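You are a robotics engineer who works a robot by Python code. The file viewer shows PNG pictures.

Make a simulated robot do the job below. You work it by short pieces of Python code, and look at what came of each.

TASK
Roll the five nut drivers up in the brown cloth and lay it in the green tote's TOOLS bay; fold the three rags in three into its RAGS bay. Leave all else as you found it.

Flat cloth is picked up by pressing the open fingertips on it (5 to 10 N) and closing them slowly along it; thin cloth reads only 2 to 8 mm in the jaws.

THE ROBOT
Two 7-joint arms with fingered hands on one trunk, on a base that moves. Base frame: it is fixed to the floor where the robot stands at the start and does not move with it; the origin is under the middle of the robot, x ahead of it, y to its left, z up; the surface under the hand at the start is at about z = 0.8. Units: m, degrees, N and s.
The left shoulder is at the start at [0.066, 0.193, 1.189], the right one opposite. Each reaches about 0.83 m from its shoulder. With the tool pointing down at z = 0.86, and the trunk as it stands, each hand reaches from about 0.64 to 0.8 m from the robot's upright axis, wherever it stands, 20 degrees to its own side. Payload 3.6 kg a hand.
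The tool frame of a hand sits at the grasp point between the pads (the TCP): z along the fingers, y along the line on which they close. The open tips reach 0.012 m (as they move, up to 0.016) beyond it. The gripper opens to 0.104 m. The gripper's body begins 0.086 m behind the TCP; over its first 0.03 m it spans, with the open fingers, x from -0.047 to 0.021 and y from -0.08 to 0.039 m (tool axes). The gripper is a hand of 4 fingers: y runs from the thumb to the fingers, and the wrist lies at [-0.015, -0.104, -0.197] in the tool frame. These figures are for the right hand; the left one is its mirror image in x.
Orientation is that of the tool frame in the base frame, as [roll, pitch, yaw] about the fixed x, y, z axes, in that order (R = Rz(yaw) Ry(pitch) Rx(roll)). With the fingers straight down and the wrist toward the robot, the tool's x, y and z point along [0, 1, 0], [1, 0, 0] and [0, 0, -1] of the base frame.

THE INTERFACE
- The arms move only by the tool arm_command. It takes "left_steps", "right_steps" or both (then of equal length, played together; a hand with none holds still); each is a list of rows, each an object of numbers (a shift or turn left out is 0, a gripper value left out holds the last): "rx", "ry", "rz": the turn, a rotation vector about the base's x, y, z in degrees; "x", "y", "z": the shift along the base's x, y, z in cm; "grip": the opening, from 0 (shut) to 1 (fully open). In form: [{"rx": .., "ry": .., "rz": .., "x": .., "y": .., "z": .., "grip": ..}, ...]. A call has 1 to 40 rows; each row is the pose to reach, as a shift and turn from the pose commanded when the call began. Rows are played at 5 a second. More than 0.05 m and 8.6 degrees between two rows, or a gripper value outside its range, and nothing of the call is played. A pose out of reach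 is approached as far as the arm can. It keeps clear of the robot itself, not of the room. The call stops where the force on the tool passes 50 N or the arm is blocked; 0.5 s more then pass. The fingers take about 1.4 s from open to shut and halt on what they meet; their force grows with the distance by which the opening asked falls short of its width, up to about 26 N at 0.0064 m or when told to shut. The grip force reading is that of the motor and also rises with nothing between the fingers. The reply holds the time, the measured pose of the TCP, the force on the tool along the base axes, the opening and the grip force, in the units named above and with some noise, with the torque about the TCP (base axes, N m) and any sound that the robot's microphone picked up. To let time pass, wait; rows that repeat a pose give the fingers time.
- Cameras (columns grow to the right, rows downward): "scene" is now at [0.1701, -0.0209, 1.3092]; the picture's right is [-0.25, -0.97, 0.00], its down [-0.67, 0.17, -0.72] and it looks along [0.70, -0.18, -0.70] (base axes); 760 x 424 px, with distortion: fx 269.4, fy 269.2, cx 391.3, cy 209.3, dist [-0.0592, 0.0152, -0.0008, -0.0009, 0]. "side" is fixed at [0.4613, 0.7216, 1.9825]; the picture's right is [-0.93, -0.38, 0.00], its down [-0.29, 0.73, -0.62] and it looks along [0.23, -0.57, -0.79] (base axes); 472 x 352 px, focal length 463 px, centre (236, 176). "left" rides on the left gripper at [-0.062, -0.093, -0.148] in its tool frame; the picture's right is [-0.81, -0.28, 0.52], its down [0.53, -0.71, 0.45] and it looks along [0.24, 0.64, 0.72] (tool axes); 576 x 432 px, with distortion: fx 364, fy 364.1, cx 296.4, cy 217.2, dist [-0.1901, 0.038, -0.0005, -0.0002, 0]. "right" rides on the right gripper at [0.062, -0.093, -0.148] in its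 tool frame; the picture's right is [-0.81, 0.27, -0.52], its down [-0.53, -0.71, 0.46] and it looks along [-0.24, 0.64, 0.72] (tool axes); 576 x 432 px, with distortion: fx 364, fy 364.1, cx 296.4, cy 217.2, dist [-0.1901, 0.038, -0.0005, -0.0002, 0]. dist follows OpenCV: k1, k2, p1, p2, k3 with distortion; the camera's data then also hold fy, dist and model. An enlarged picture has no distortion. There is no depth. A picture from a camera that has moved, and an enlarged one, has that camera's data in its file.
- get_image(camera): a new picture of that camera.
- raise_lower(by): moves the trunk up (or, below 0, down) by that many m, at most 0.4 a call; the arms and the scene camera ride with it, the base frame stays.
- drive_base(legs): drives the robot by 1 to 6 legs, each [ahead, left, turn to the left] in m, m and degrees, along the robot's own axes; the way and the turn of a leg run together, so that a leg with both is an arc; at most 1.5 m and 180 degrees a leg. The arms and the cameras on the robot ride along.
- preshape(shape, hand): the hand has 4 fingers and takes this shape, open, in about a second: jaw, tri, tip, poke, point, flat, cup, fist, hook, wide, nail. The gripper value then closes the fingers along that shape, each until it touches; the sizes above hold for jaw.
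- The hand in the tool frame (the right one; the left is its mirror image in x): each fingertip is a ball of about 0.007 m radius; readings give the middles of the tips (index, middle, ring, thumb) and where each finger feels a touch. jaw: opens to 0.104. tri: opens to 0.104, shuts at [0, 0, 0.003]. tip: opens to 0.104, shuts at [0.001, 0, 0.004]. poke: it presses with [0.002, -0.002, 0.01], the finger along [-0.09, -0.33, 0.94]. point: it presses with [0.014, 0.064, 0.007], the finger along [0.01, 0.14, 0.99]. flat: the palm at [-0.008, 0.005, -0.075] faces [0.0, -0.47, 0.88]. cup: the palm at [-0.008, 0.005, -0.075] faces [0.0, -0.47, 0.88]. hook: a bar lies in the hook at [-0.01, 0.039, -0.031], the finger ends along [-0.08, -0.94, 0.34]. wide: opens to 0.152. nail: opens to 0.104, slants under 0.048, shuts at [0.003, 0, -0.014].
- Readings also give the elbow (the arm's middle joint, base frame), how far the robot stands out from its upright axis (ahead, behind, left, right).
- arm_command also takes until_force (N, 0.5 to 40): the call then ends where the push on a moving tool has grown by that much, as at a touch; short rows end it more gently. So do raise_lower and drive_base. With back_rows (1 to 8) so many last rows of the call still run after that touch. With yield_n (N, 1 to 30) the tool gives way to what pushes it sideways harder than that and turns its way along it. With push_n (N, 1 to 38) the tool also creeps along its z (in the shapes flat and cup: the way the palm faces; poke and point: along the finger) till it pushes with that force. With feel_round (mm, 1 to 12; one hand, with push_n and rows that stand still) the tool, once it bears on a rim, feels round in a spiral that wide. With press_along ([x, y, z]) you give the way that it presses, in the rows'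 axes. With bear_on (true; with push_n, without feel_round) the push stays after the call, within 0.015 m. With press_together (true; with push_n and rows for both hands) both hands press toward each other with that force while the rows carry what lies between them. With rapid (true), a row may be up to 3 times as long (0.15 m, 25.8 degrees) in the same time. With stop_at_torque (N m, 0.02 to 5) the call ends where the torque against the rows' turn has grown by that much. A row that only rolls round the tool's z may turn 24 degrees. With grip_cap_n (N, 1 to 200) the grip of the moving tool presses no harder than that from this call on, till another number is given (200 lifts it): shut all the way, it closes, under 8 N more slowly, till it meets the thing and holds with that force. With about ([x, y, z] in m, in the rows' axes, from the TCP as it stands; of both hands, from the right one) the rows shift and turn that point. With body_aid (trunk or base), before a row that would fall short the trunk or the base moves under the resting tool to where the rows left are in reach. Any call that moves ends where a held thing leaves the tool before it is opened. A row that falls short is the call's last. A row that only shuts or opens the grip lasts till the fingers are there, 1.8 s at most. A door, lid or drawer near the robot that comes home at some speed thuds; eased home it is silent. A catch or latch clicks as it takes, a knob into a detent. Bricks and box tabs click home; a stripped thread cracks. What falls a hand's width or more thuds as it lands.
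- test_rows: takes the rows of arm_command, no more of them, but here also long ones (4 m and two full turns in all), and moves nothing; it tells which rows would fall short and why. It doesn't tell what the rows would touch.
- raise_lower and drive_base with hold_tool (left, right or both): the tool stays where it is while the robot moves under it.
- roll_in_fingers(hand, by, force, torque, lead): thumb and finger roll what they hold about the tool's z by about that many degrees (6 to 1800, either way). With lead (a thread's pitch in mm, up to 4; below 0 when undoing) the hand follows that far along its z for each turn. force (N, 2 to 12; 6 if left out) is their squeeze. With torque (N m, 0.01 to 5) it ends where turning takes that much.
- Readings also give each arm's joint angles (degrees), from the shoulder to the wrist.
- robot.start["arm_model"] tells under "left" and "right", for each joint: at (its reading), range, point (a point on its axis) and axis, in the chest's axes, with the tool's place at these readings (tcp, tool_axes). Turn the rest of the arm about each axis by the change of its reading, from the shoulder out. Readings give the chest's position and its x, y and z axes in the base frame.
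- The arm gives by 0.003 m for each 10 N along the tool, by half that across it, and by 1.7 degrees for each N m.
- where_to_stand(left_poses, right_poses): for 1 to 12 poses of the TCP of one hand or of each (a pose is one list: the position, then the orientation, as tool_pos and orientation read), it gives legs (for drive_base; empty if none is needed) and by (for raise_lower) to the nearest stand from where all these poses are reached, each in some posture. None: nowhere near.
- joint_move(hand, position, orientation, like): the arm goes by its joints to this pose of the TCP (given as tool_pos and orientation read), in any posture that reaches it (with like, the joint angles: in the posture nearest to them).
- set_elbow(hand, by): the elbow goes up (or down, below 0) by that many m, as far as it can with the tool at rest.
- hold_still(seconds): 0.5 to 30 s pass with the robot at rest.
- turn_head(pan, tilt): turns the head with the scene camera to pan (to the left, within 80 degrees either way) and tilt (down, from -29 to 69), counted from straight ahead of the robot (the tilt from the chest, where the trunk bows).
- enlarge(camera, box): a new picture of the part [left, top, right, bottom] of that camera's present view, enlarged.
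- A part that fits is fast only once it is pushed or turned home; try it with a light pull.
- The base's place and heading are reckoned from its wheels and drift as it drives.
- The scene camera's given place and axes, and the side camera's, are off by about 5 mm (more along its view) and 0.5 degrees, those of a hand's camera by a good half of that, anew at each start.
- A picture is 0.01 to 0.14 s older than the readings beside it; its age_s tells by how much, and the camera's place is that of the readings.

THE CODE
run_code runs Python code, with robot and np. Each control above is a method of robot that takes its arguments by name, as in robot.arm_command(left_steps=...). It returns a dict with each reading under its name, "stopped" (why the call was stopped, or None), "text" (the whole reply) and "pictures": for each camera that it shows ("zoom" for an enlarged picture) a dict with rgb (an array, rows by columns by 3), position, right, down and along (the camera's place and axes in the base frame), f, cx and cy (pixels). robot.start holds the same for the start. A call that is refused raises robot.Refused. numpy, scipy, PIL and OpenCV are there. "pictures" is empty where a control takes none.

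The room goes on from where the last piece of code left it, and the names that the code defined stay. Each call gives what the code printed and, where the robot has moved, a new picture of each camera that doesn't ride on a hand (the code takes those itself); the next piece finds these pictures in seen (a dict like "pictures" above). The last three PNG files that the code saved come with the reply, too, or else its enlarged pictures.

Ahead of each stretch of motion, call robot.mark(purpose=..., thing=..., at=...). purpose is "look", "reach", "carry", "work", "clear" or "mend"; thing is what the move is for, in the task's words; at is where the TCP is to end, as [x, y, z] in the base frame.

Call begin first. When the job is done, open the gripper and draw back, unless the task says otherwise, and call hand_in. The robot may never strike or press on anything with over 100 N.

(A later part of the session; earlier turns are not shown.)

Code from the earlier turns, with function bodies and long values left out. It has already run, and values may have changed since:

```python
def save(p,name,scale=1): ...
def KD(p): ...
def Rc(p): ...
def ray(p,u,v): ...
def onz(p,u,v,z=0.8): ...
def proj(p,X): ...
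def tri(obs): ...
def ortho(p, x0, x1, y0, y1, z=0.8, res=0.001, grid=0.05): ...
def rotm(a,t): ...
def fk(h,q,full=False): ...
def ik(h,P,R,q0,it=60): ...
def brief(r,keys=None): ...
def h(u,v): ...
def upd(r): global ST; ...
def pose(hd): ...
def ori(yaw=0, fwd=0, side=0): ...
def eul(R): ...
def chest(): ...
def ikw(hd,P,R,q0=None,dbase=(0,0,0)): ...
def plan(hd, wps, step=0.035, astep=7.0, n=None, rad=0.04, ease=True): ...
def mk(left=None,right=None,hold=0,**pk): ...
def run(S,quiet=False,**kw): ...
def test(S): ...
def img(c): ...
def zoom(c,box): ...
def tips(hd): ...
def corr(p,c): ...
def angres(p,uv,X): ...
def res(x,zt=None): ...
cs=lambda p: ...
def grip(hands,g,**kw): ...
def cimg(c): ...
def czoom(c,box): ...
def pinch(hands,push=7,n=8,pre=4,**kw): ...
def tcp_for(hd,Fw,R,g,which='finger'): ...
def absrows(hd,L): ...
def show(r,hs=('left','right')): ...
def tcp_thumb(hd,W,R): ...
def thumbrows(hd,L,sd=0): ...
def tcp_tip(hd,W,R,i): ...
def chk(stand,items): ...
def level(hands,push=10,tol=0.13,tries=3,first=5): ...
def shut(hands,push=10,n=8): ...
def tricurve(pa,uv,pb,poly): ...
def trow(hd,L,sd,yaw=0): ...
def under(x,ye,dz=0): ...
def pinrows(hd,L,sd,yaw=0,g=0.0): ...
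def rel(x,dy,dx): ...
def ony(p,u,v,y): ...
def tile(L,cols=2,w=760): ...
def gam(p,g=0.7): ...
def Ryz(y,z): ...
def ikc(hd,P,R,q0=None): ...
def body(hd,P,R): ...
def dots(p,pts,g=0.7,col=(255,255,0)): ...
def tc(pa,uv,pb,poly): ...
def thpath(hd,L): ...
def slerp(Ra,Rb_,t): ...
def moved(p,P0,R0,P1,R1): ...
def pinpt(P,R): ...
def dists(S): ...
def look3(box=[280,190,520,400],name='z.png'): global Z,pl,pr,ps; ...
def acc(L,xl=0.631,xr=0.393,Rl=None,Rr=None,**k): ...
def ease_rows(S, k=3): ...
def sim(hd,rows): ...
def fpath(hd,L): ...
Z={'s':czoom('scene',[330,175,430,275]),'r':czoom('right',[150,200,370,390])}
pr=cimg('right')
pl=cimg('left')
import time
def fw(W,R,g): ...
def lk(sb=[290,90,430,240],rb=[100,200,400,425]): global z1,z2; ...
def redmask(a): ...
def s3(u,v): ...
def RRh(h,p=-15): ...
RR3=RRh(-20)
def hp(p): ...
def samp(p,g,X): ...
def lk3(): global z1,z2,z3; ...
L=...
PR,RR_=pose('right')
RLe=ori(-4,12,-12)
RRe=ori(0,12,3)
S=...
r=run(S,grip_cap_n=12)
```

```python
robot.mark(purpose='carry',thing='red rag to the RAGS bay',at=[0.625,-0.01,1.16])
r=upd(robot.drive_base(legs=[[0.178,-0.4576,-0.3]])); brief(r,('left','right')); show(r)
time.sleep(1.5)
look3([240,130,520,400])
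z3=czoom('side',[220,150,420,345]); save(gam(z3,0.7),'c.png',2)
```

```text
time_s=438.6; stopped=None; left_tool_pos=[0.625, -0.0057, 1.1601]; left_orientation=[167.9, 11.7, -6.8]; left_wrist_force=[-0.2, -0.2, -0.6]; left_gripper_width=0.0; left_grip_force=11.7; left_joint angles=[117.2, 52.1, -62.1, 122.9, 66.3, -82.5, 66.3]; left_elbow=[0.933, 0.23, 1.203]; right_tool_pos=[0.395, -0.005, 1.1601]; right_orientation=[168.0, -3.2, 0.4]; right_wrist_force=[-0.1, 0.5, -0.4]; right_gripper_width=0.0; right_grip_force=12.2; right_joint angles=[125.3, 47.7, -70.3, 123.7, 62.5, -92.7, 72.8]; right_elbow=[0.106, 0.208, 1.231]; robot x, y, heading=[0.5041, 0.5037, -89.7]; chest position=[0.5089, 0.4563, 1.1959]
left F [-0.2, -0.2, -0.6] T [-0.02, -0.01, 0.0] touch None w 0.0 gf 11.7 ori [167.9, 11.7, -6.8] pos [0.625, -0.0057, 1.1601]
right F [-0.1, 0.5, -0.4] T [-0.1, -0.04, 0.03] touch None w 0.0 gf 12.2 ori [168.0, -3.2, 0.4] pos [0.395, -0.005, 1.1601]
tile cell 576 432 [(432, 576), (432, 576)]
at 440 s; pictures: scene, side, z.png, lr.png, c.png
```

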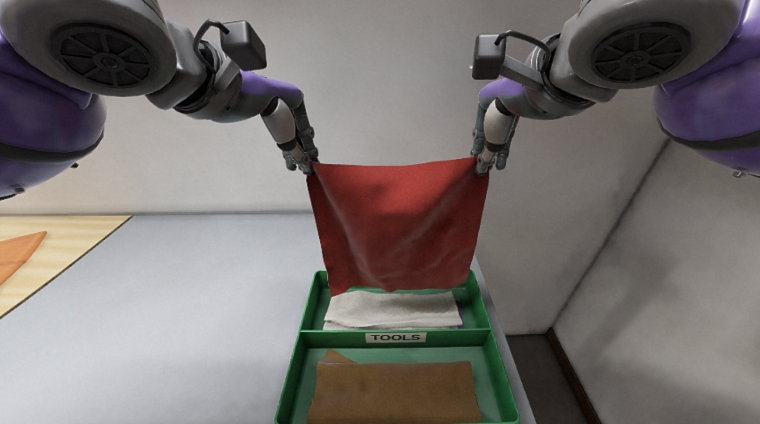

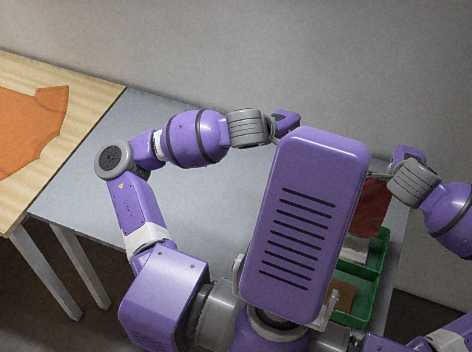

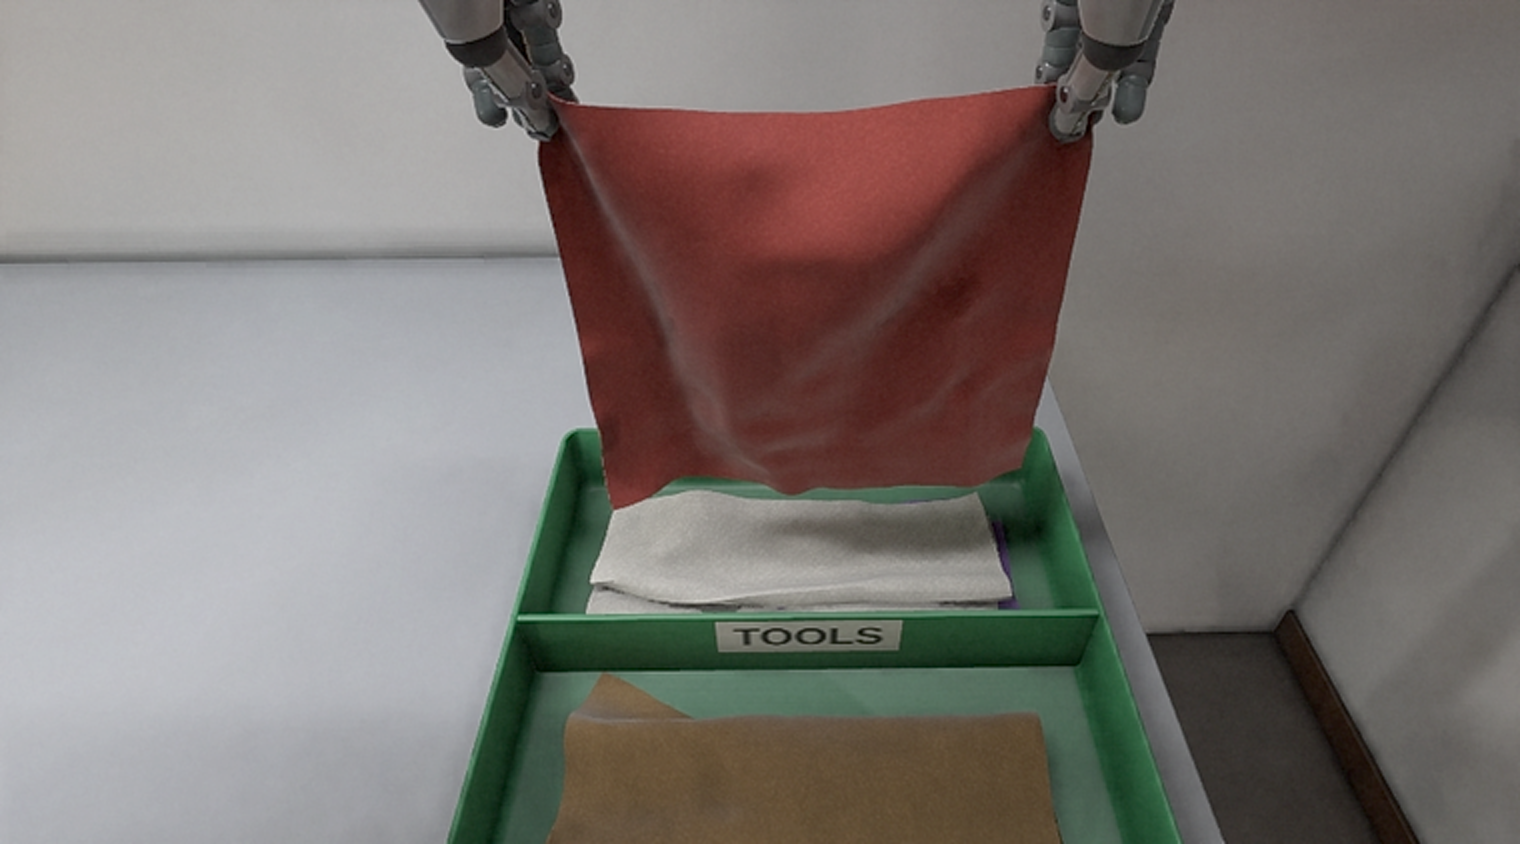

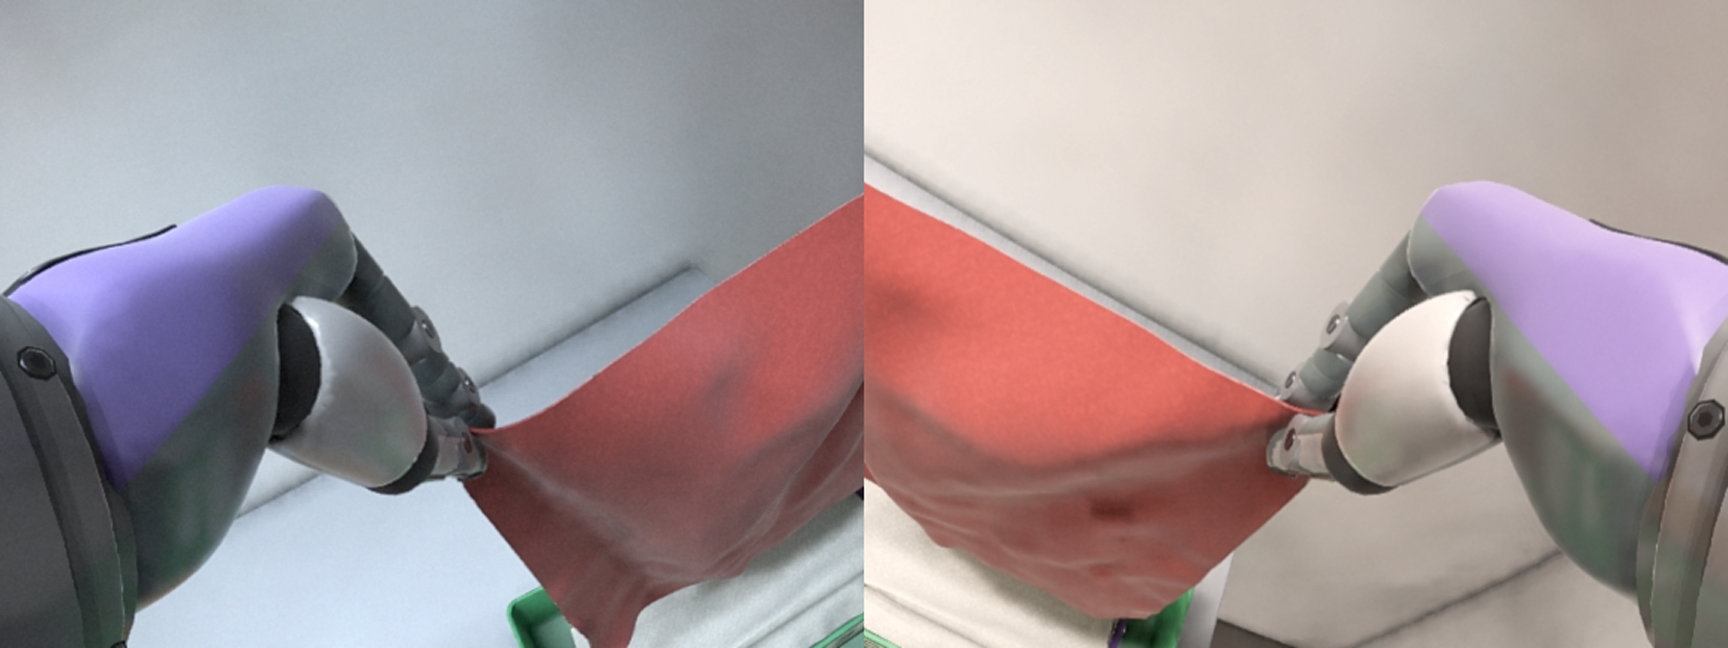

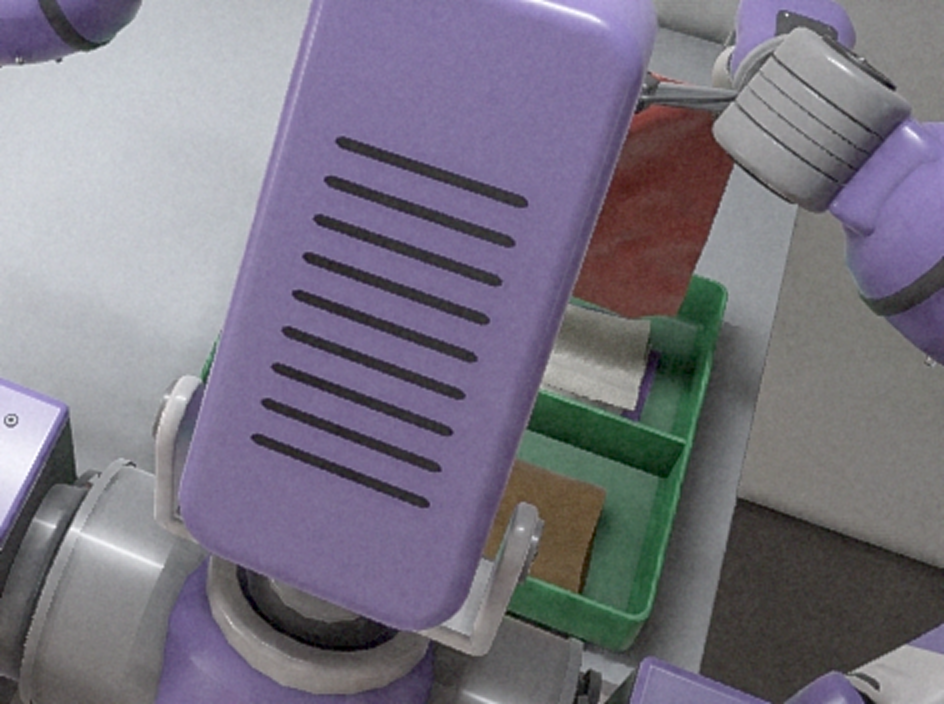

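```python
zs=Z['s']
for nm,u,v in [('farL',570,431),('farR',1040,430),('divL',517,617),('divR',1099,612),('L',447,843),('R',1180,843)]:
    print(nm,onz(zs,u/2,v/2,0.865))
for nm,u,v in [('white farL',615,510),('farR',978,493),('nearL',590,582),('nearR',1012,598),('far mid',800,500)]:
    print(nm,onz(zs,u/2,v/2,0.822))
print('botL',tri([(zs,613/2,509/2),(pl,612/1.5,660/1.5)]),'botR',tri([(zs,1023/2,469/2),(pr,(1160-864)/1.5,612/1.5)]))
print('mid',tri([(zs,793/2,495/2),(pl,738/1.5,577/1.5),(pr,(947-864)/1.5,548/1.5)]))
print('botL z.9',onz(zs,613/2,509/2,0.905),'botR',onz(zs,1023/2,469/2,0.912))
print('white corner tri',tri([(zs,978/2,493/2),(z3,651/2,321/2)]))
```

```text
farL [ 0.6783 -0.0756  0.865 ]
farR [ 0.3361 -0.0784  0.865 ]
divL [0.6766 0.0655 0.865 ]
divR [0.334  0.0602 0.865 ]
L [0.6779 0.1775 0.865 ]
R [0.3295 0.175  0.865 ]
white farL [ 0.6444 -0.0394  0.822 ]
farR [ 0.3795 -0.0556  0.822 ]
nearL [0.6505 0.0169 0.822 ]
nearR [0.3716 0.0265 0.822 ]
far mid [ 0.5106 -0.0488  0.822 ]
botL (array([0.6241, 0.0086, 0.8921]), [0.0032, 0.0032]) botR (array([ 0.3556, -0.0364,  0.8731]), [0.0032, 0.0032])
mid (array([ 0.5129, -0.0071,  0.8788]), [0.0035, 0.0031, 0.0041])
botL z.9 [0.6233 0.0197 0.905 ] botR [ 0.3718 -0.0059  0.912 ]
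white corner tri (array([ 0.3535, -0.1222,  0.7264]), [0.0047, 0.0047])
at 440 s; pictures: none, as the robot has not moved
```

```python
RLf=ori(-4,6,-9);RRf=ori(0,6,3)
XL,XR=0.628,0.393
S=acc([(-0.003,1.116),(0.052,1.098),(0.051,1.079),(0.028,1.068),(-0.027,1.013)],xl=XL,xr=XR,step=0.0105,rad=0.008)
S=ease_rows(S,2)
print(len(S['left_steps']));test(S)
robot.mark(purpose='work',thing='red rag: fold in three into the RAGS bay',at=[XL,-0.027,1.013])
r=run(S,grip_cap_n=12); show(r)
look3([280,200,510,380])
```

```text
25
every row is in reach
left fingertips at the last pose, as now bent (base frame): [[0.621, -0.03, 1.01], [0.638, -0.029, 1.006], [0.655, -0.029, 1.009], [0.63, -0.021, 1.008]]
right fingertips at the last pose, as now bent (base frame): [[0.398, -0.032, 1.01], [0.381, -0.029, 1.008], [0.364, -0.027, 1.011], [0.391, -0.021, 1.008]]
time_s=445.4; stopped=None; left_tool_pos=[0.6267, -0.0272, 1.0134]; left_orientation=[174.1, 9.1, -5.0]; left_wrist_force=[-0.4, -0.7, -0.3]; left_gripper_width=0.0; left_grip_force=11.6; left_joint angles=[102.3, 51.7, -71.5, 120.7, 51.5, -73.5, 67.2]; left_elbow=[0.93, 0.231, 1.143]; right_tool_pos=[0.392, -0.0273, 1.0131]; right_orientation=[174.0, -3.3, 0.2]; right_wrist_force=[0.1, 0.6, -0.2]; right_gripper_width=0.0; right_grip_force=11.5; right_joint angles=[108.8, 48.9, -78.8, 121.9, 48.1, -81.4, 74.5]; right_elbow=[0.101, 0.209, 1.162]; robot x, y, heading=[0.5039, 0.5036, -89.7]; chest position=[0.5079, 0.4561, 1.1959]
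  >> ["left joints allow a turn about the tool's z of: [210.0, -120.0]", "right joints allow a turn about the tool's z of: [110.0, -220.0]"]
left F [-0.4, -0.7, -0.3] T [0.08, -0.01, -0.02] touch None w 0.0 gf 11.6 ori [174.1, 9.1, -5.0] pos [0.6267, -0.0272, 1.0134]
right F [0.1, 0.6, -0.2] T [-0.11, 0.0, -0.01] touch None w 0.0 gf 11.5 ori [174.0, -3.3, 0.2] pos [0.392, -0.0273, 1.0131]
tile cell 576 432 [(432, 576), (432, 576)]
at 445 s; pictures: scene, side, z.png, lr.png
```

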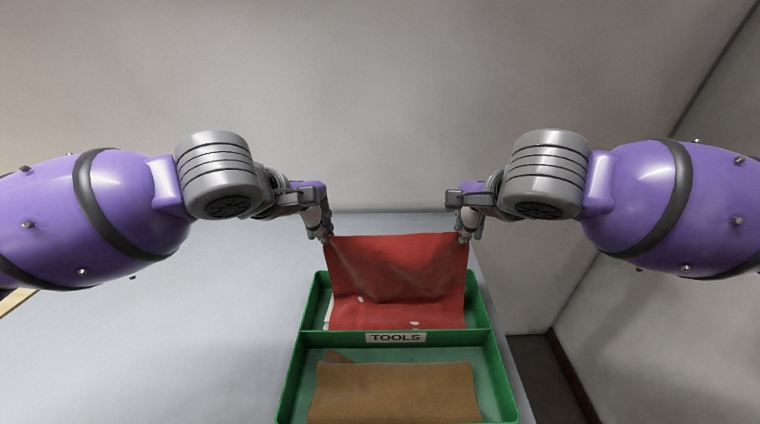

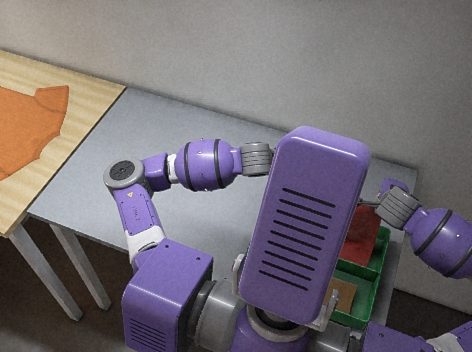

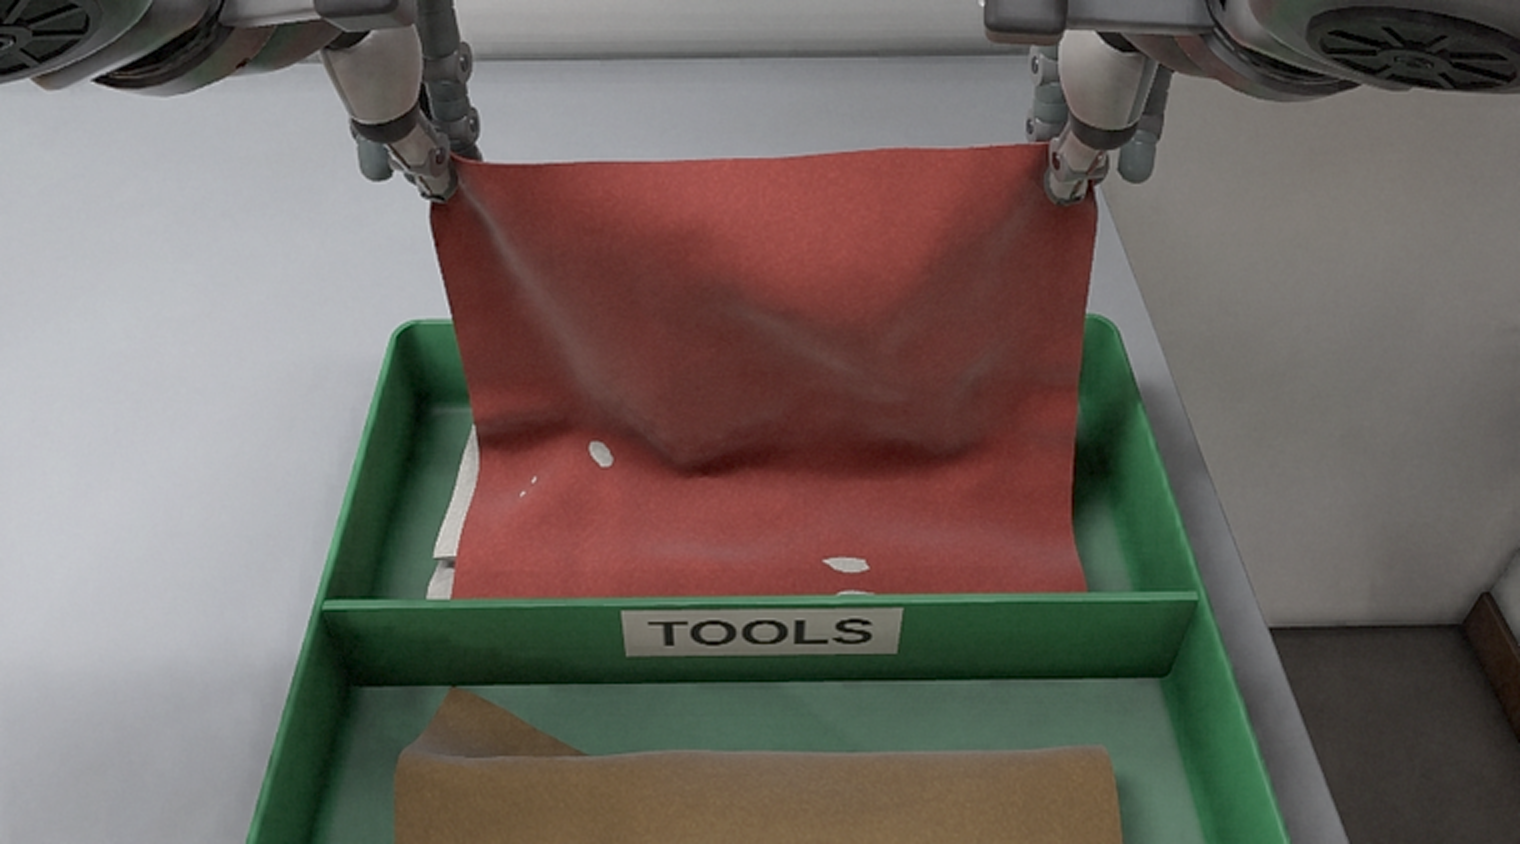

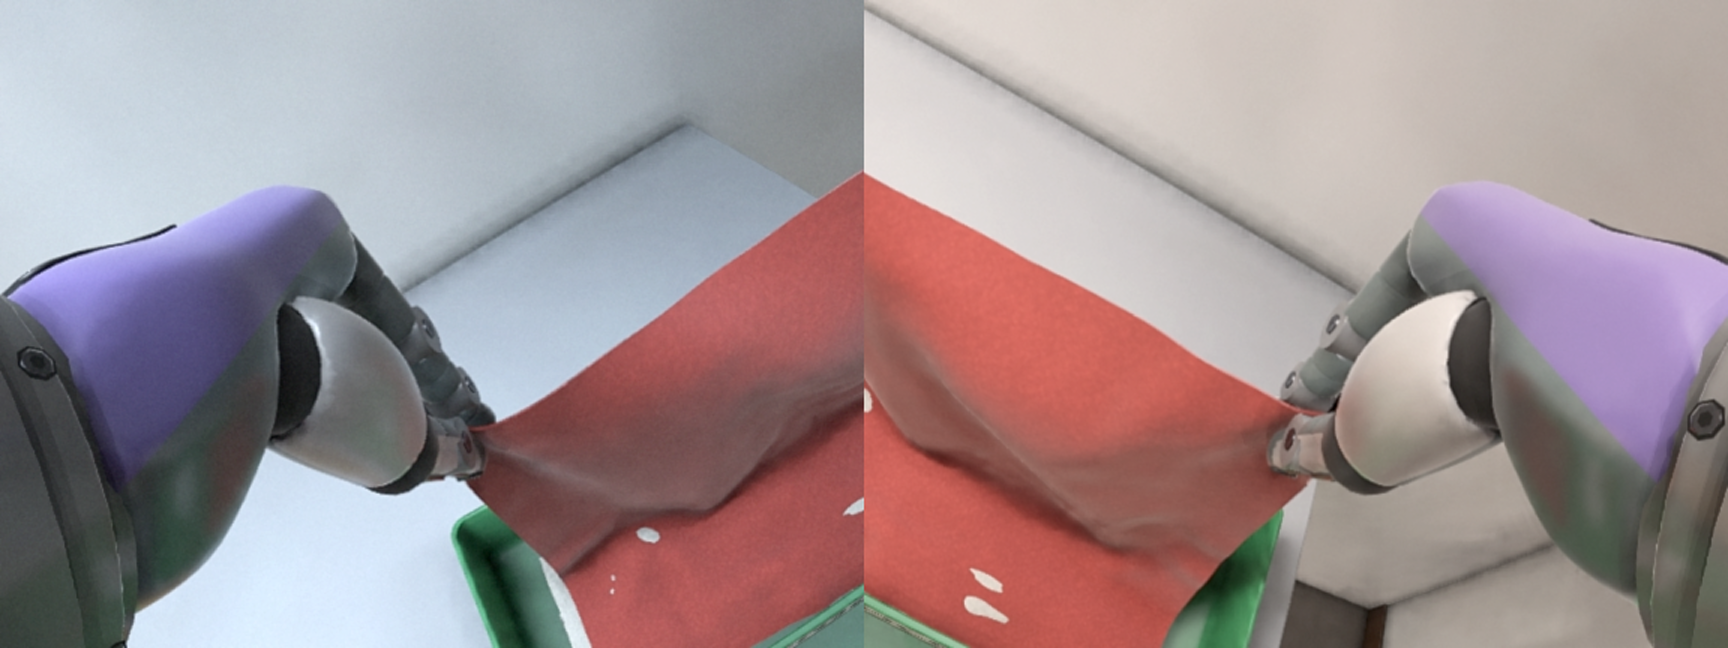

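```python
zs=Z['s']
for nm,u,v in [('foldL',478,440),('foldmid',690,475),('foldmid2',800,450),('foldR',1075,450),('visible near L',455,597),('near R',1086,590)]:
    print(nm,onz(zs,u/2,v/2,0.825))
z3=czoom('side',[335,215,405,290]); save(gam(z3,0.6),'c.png',2)
z2=czoom('right',[60,300,300,432]); save(gam(z2,0.7),'b.png',2)
print('white spots',tri([(zs,846/2,565/2),(pr,(986-864)/1.5,579/1.5)]),tri([(zs,600/2,454/2),(pl,648/1.5,535/1.5)]))
```

```text
foldL [ 0.6404 -0.039   0.825 ]
foldmid [ 0.5379 -0.0204  0.825 ]
foldmid2 [ 0.4862 -0.0343  0.825 ]
foldR [ 0.3558 -0.0351  0.825 ]
visible near L [0.6358 0.0397 0.825 ]
near R [0.3659 0.0348 0.825 ]
white spots (array([0.4673, 0.0221, 0.8215]), [0.0004, 0.0004]) (array([ 0.5798, -0.0255,  0.8336]), [0.0, 0.0])
at 445 s; pictures: c.png, b.png
```

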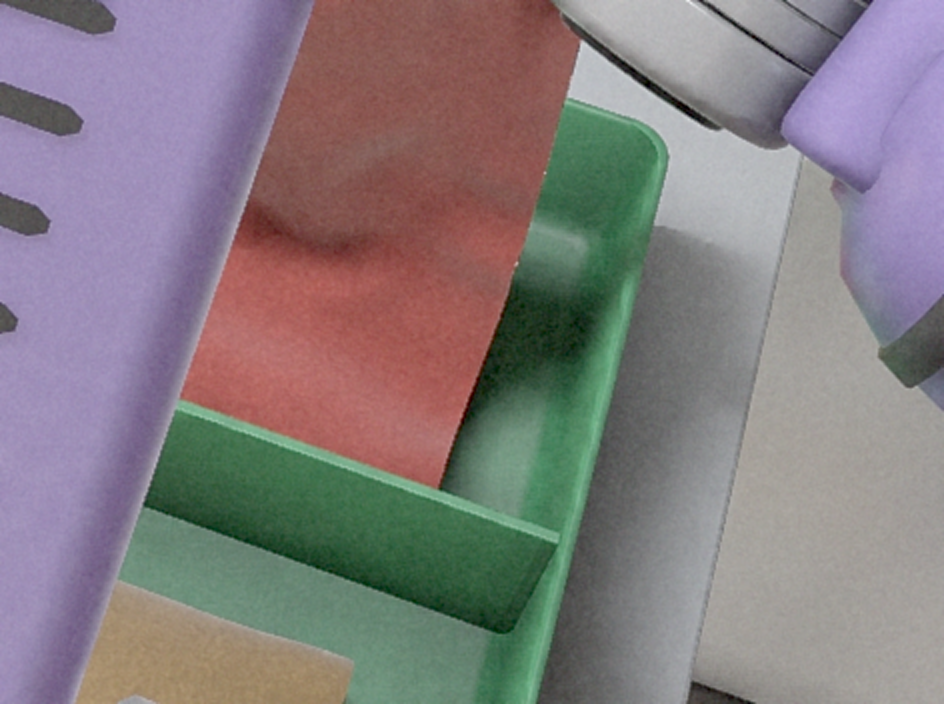

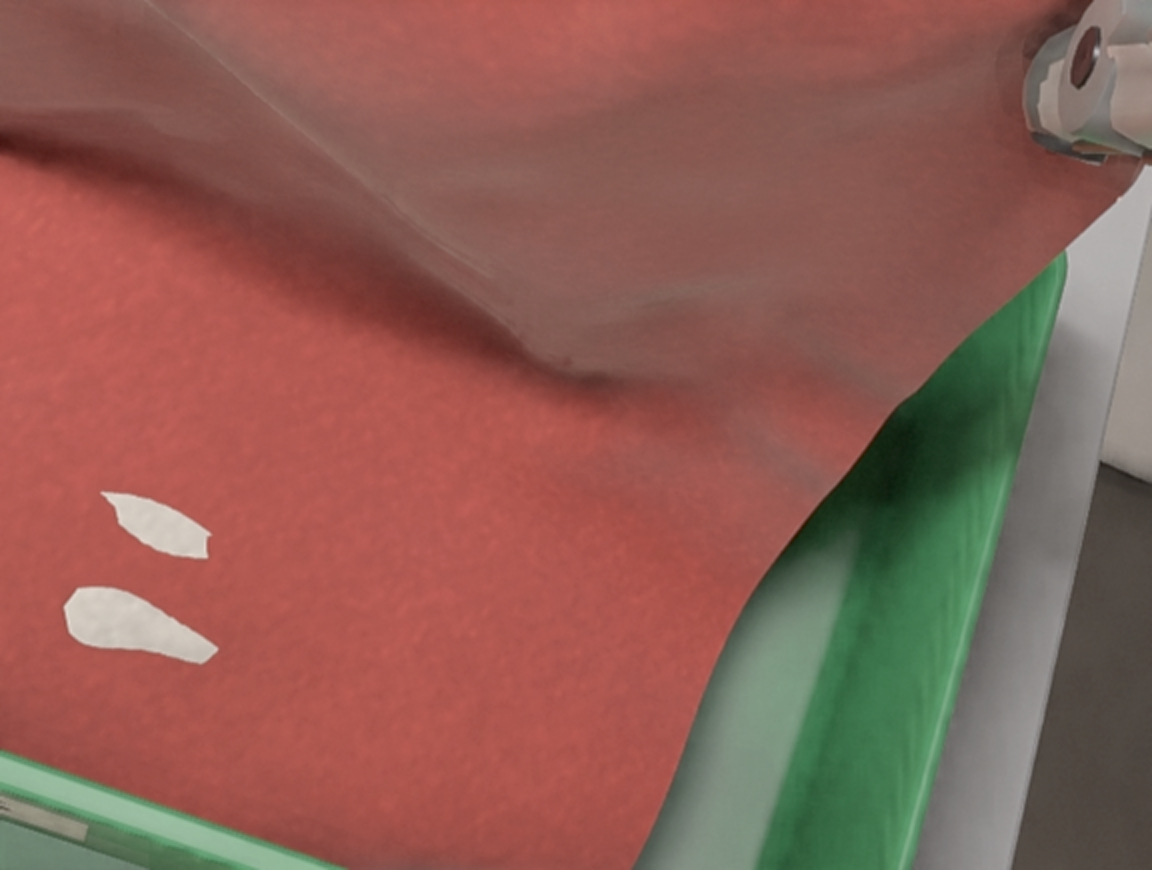

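```python
XL,XR=0.629,0.392
S=acc([(-0.034,1.005),(-0.021,0.990),(0.060,0.908),(0.057,0.895),(0.036,0.878)],xl=XL,xr=XR,step=0.0105,rad=0.008)
S=ease_rows(S,2)
print(len(S['left_steps']));test(S)
robot.mark(purpose='work',thing='red rag: fold in three into the RAGS bay',at=[XL,0.036,0.878])
r=run(S,grip_cap_n=12); show(r)
look3([280,240,510,380])
```

```text
21
every row is in reach
left fingertips at the last pose, as now bent (base frame): [[0.624, 0.033, 0.875], [0.64, 0.034, 0.871], [0.657, 0.034, 0.873], [0.632, 0.042, 0.874]]
right fingertips at the last pose, as now bent (base frame): [[0.398, 0.032, 0.874], [0.381, 0.035, 0.873], [0.364, 0.036, 0.876], [0.392, 0.043, 0.873]]
time_s=450.0; stopped=None; left_tool_pos=[0.6293, 0.0365, 0.8774]; left_orientation=[173.6, 9.0, -5.1]; left_wrist_force=[-0.1, 0.0, -0.4]; left_gripper_width=0.0; left_grip_force=11.7; left_joint angles=[84.4, 56.7, -81.4, 129.2, 24.8, -65.0, 80.2]; left_elbow=[0.947, 0.275, 1.087]; right_tool_pos=[0.392, 0.036, 0.8775]; right_orientation=[174.0, -2.8, 0.2]; right_wrist_force=[0.1, 0.7, -0.2]; right_gripper_width=0.0; right_grip_force=11.8; right_joint angles=[92.3, 51.6, -90.0, 130.0, 23.1, -77.4, 87.5]; right_elbow=[0.091, 0.237, 1.098]; robot x, y, heading=[0.5039, 0.5036, -89.7]; chest position=[0.5079, 0.456, 1.1957]
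  >> ["left joints allow a turn about the tool's z of: [40.0, -100.0]", "right joints allow a turn about the tool's z of: [90.0, -60.0]"]
left F [-0.1, 0.0, -0.4] T [-0.03, 0.02, 0.0] touch None w 0.0 gf 11.7 ori [173.6, 9.0, -5.1] pos [0.6293, 0.0365, 0.8774]
right F [0.1, 0.7, -0.2] T [-0.11, -0.01, -0.01] touch None w 0.0 gf 11.8 ori [174.0, -2.8, 0.2] pos [0.392, 0.036, 0.8775]
tile cell 576 432 [(432, 576), (432, 576)]
at 450 s; pictures: scene, side, z.png, lr.png
```

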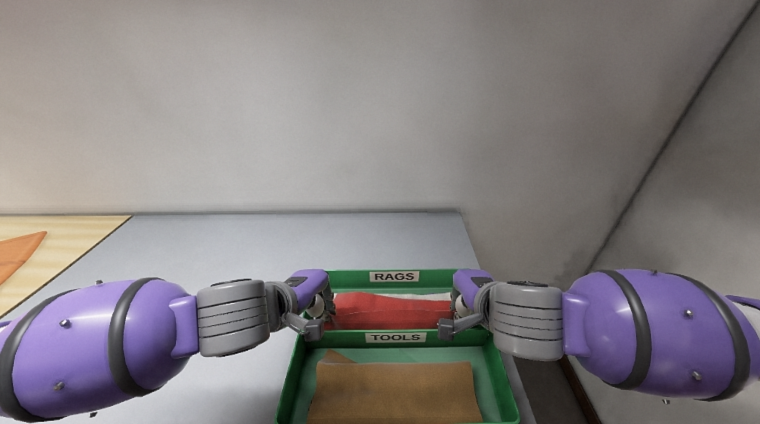

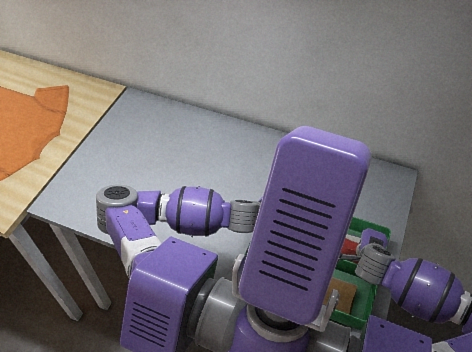

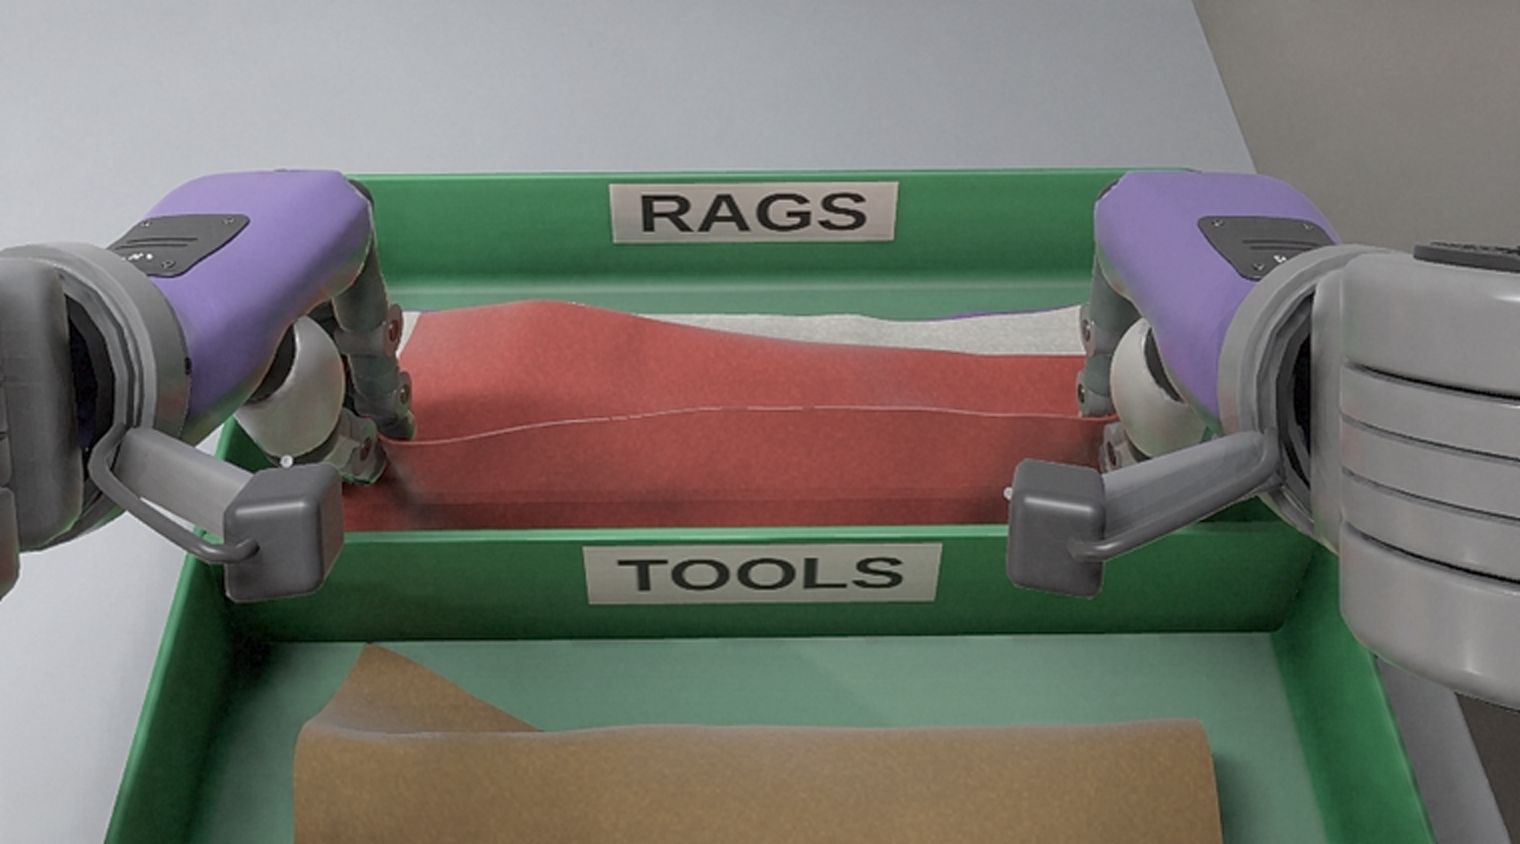

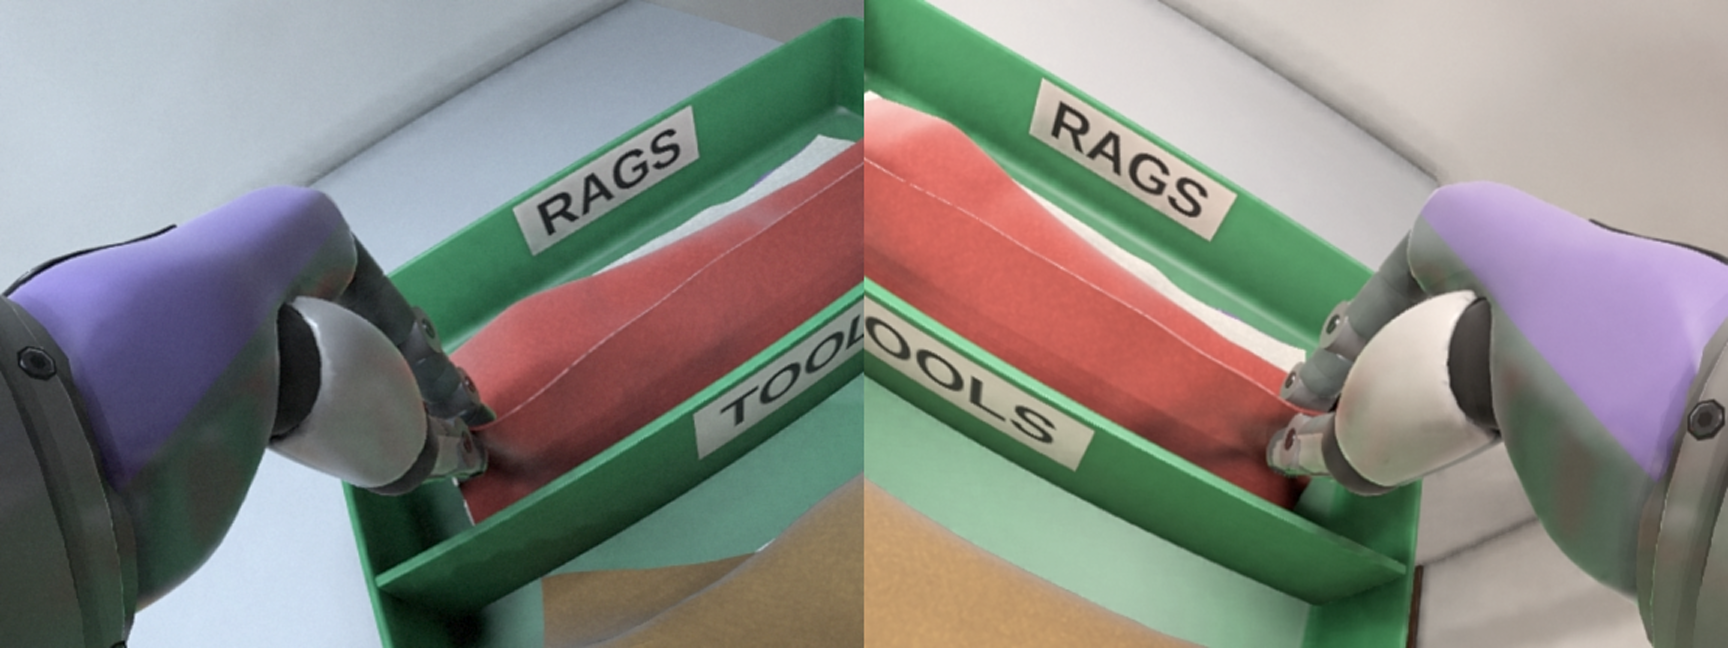

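```python
zs=Z['s']
for nm,u,v in [('foldL',420,313),('L2',540,301),('mid',750,337),('R',1000,354),('R2',1080,355)]:
    print(nm,onz(zs,u/2,v/2,0.828))
S=ease_rows(acc([(0.018,0.864),(-0.004,0.852)],xl=XL,xr=XR,step=0.009,rad=0.008),2)
robot.mark(purpose='work',thing='red rag: fold in three into the RAGS bay',at=[XL,-0.004,0.852])
r=run(S,grip_cap_n=12); show(r)
look3([280,240,510,380])
```

```text
foldL [ 0.6335 -0.044   0.828 ]
L2 [ 0.5888 -0.0496  0.828 ]
mid [ 0.509  -0.0341  0.828 ]
R [ 0.4171 -0.0274  0.828 ]
R2 [ 0.3879 -0.0271  0.828 ]
time_s=452.2; stopped=None; left_tool_pos=[0.6289, -0.0046, 0.8521]; left_orientation=[174.1, 9.1, -5.0]; left_wrist_force=[0.1, 0.1, -0.4]; left_gripper_width=0.0; left_grip_force=12.0; left_joint angles=[84.0, 52.2, -81.2, 118.1, 26.3, -59.3, 76.4]; left_elbow=[0.931, 0.259, 1.075]; right_tool_pos=[0.3918, -0.0039, 0.8521]; right_orientation=[174.0, -2.8, 0.2]; right_wrist_force=[0.1, 0.6, 0.1]; right_gripper_width=0.0; right_grip_force=12.1; right_joint angles=[92.0, 48.4, -90.9, 119.5, 23.0, -70.5, 85.4]; right_elbow=[0.103, 0.226, 1.09]; robot x, y, heading=[0.5039, 0.5036, -89.7]; chest position=[0.5079, 0.4559, 1.1952]
  >> ["left joints allow a turn about the tool's z of: [40.0, -120.0]", "right joints allow a turn about the tool's z of: [100.0, -50.0]"]
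left F [0.1, 0.1, -0.4] T [-0.04, 0.03, -0.02] touch None w 0.0 gf 12.0 ori [174.1, 9.1, -5.0] pos [0.6289, -0.0046, 0.8521]
right F [0.1, 0.6, 0.1] T [-0.08, 0.0, 0.0] touch None w 0.0 gf 12.1 ori [174.0, -2.8, 0.2] pos [0.3918, -0.0039, 0.8521]
tile cell 576 432 [(432, 576), (432, 576)]
at 452 s; pictures: scene, side, z.png, lr.png
```

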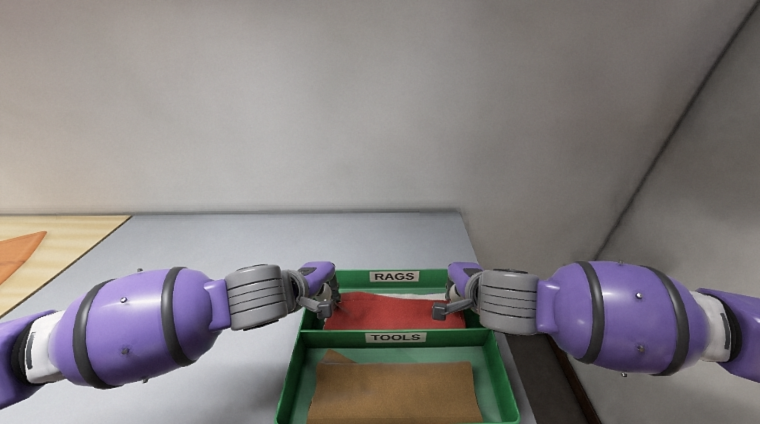

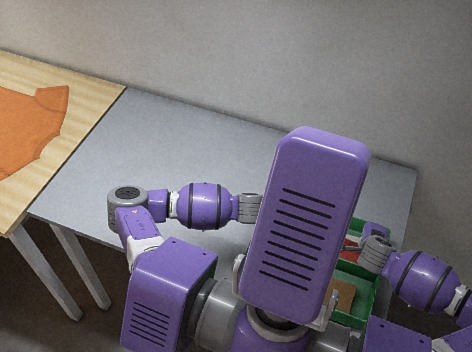

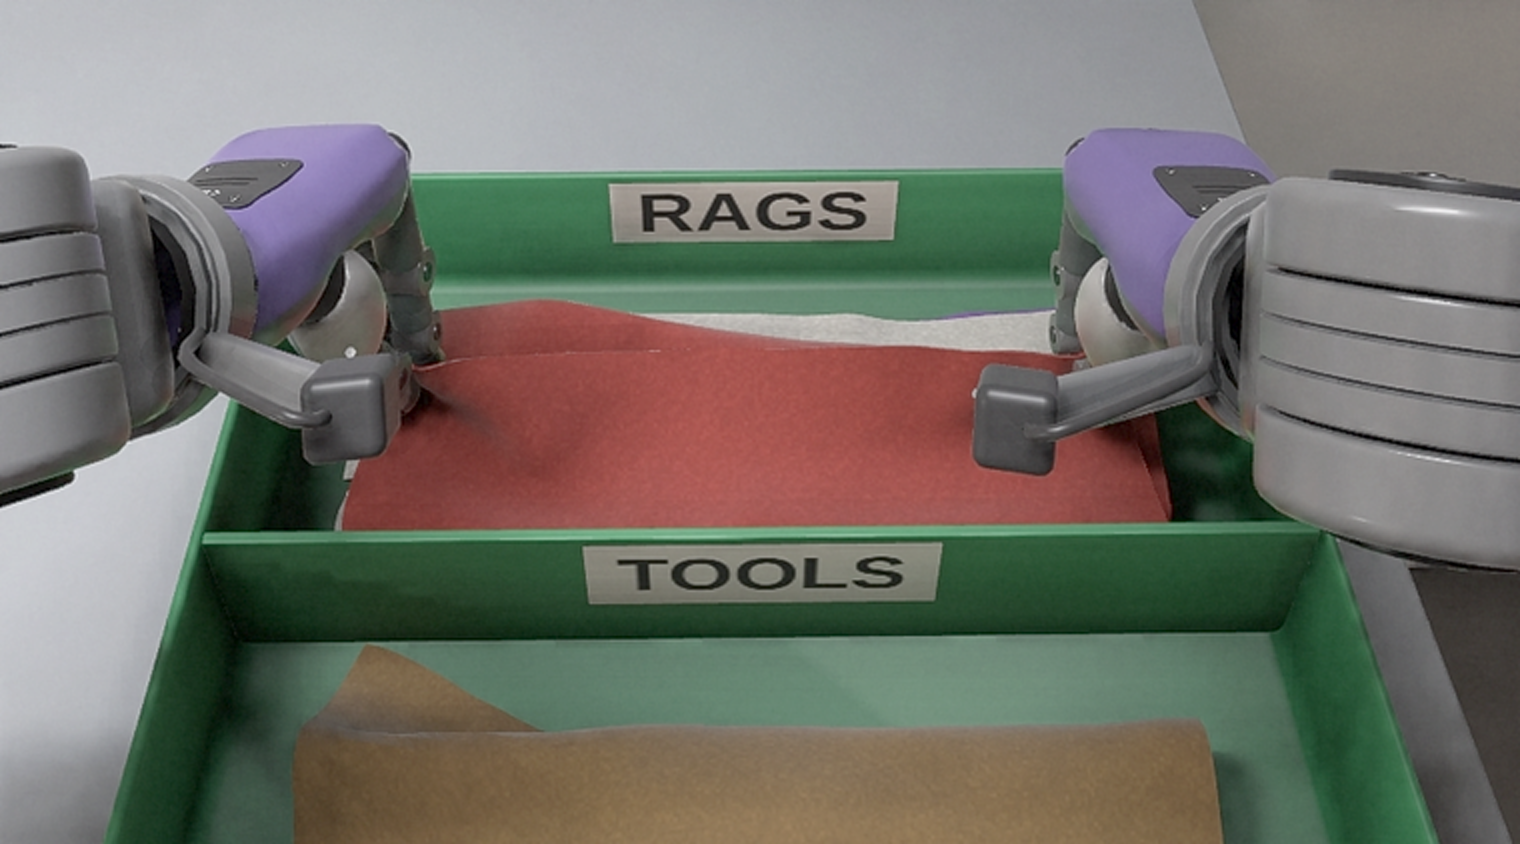

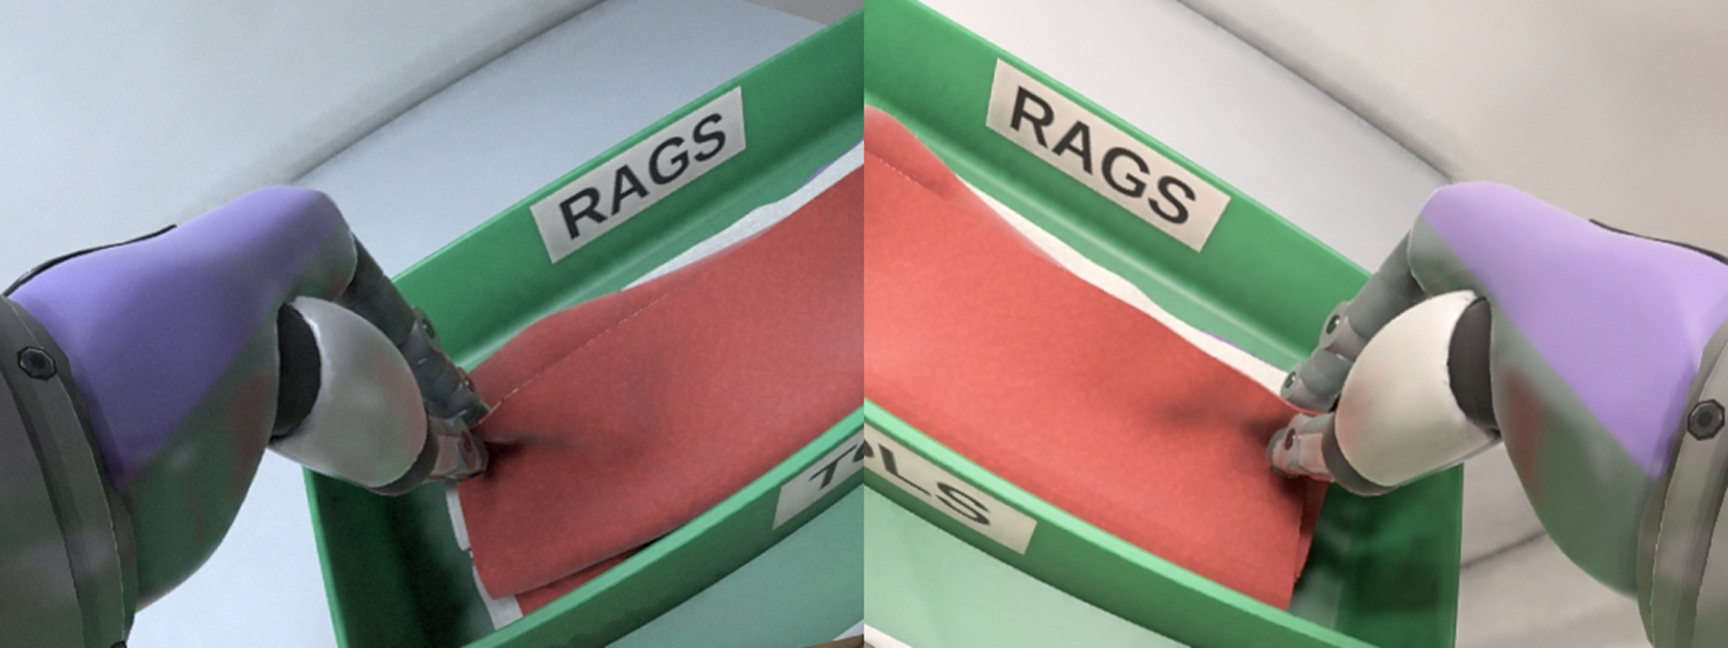

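```python
rel=[(0,-0.4,-0.3,0),(0,-0.9,-0.5,.08),(0,-1.4,-0.5,.15),(0,-1.95,-0.3,.16),(0,-2.3,.4,.16),(0,-2.3,1.7,.16),(0.1,-2.0,3.9,.18),(0.7,-1.4,6.6,.24),(1.9,-0.5,9.4,.32),(3.4,0.6,12.0,.42),(4.9,1.7,14.0,.52),(6.0,2.5,15.3,.60),(6.5,2.9,15.8,.64)]
S={'left_steps':[dict(x=a,y=b*1.04 if b<0 else b,z=c,grip=g) for a,b,c,g in rel],'right_steps':[dict(x=-a,y=b*0.93 if b<0 else b,z=c,grip=g) for a,b,c,g in rel]}
test(S)
robot.mark(purpose='clear',thing='red rag',at=[0.694,0.025,1.01])
r=run(S); show(r)
time.sleep(1.0)
look3([265,250,530,424])
```

```text
every row is in reach
left fingertips at the last pose, as now bent (base frame): [[0.688, 0.022, 1.007], [0.705, 0.023, 1.004], [0.722, 0.023, 1.006], [0.697, 0.03, 1.006]]
right fingertips at the last pose, as now bent (base frame): [[0.333, 0.021, 1.007], [0.316, 0.024, 1.006], [0.299, 0.025, 1.009], [0.326, 0.031, 1.006]]
time_s=455.3; stopped=None; left_tool_pos=[0.6938, 0.0244, 1.0103]; left_orientation=[174.0, 9.1, -5.0]; left_wrist_force=[-0.7, -0.9, -0.6]; left_gripper_width=0.0643; left_grip_force=0.0; left_joint angles=[101.2, 69.4, -71.8, 131.7, 55.6, -66.7, 64.5]; left_elbow=[0.984, 0.309, 1.16]; right_tool_pos=[0.3266, 0.025, 1.0102]; right_orientation=[173.9, -2.8, 0.3]; right_wrist_force=[-0.1, 0.3, -0.3]; right_gripper_width=0.0638; right_grip_force=0.0; right_joint angles=[109.0, 65.6, -79.8, 134.4, 50.3, -77.1, 72.9]; right_elbow=[0.045, 0.28, 1.172]; robot x, y, heading=[0.5039, 0.5036, -89.7]; chest position=[0.5079, 0.4561, 1.1959]
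  >> ["left joints allow a turn about the tool's z of: [220.0, -110.0]", "right joints allow a turn about the tool's z of: [100.0, -230.0]"]
left F [-0.7, -0.9, -0.6] T [0.07, -0.05, 0.02] touch None w 0.0643 gf 0.0 ori [174.0, 9.1, -5.0] pos [0.6938, 0.0244, 1.0103]
right F [-0.1, 0.3, -0.3] T [-0.07, -0.04, 0.02] touch None w 0.0638 gf 0.0 ori [173.9, -2.8, 0.3] pos [0.3266, 0.025, 1.0102]
tile cell 576 432 [(432, 576), (432, 576)]
at 455 s; pictures: scene, side, z.png, lr.png
```

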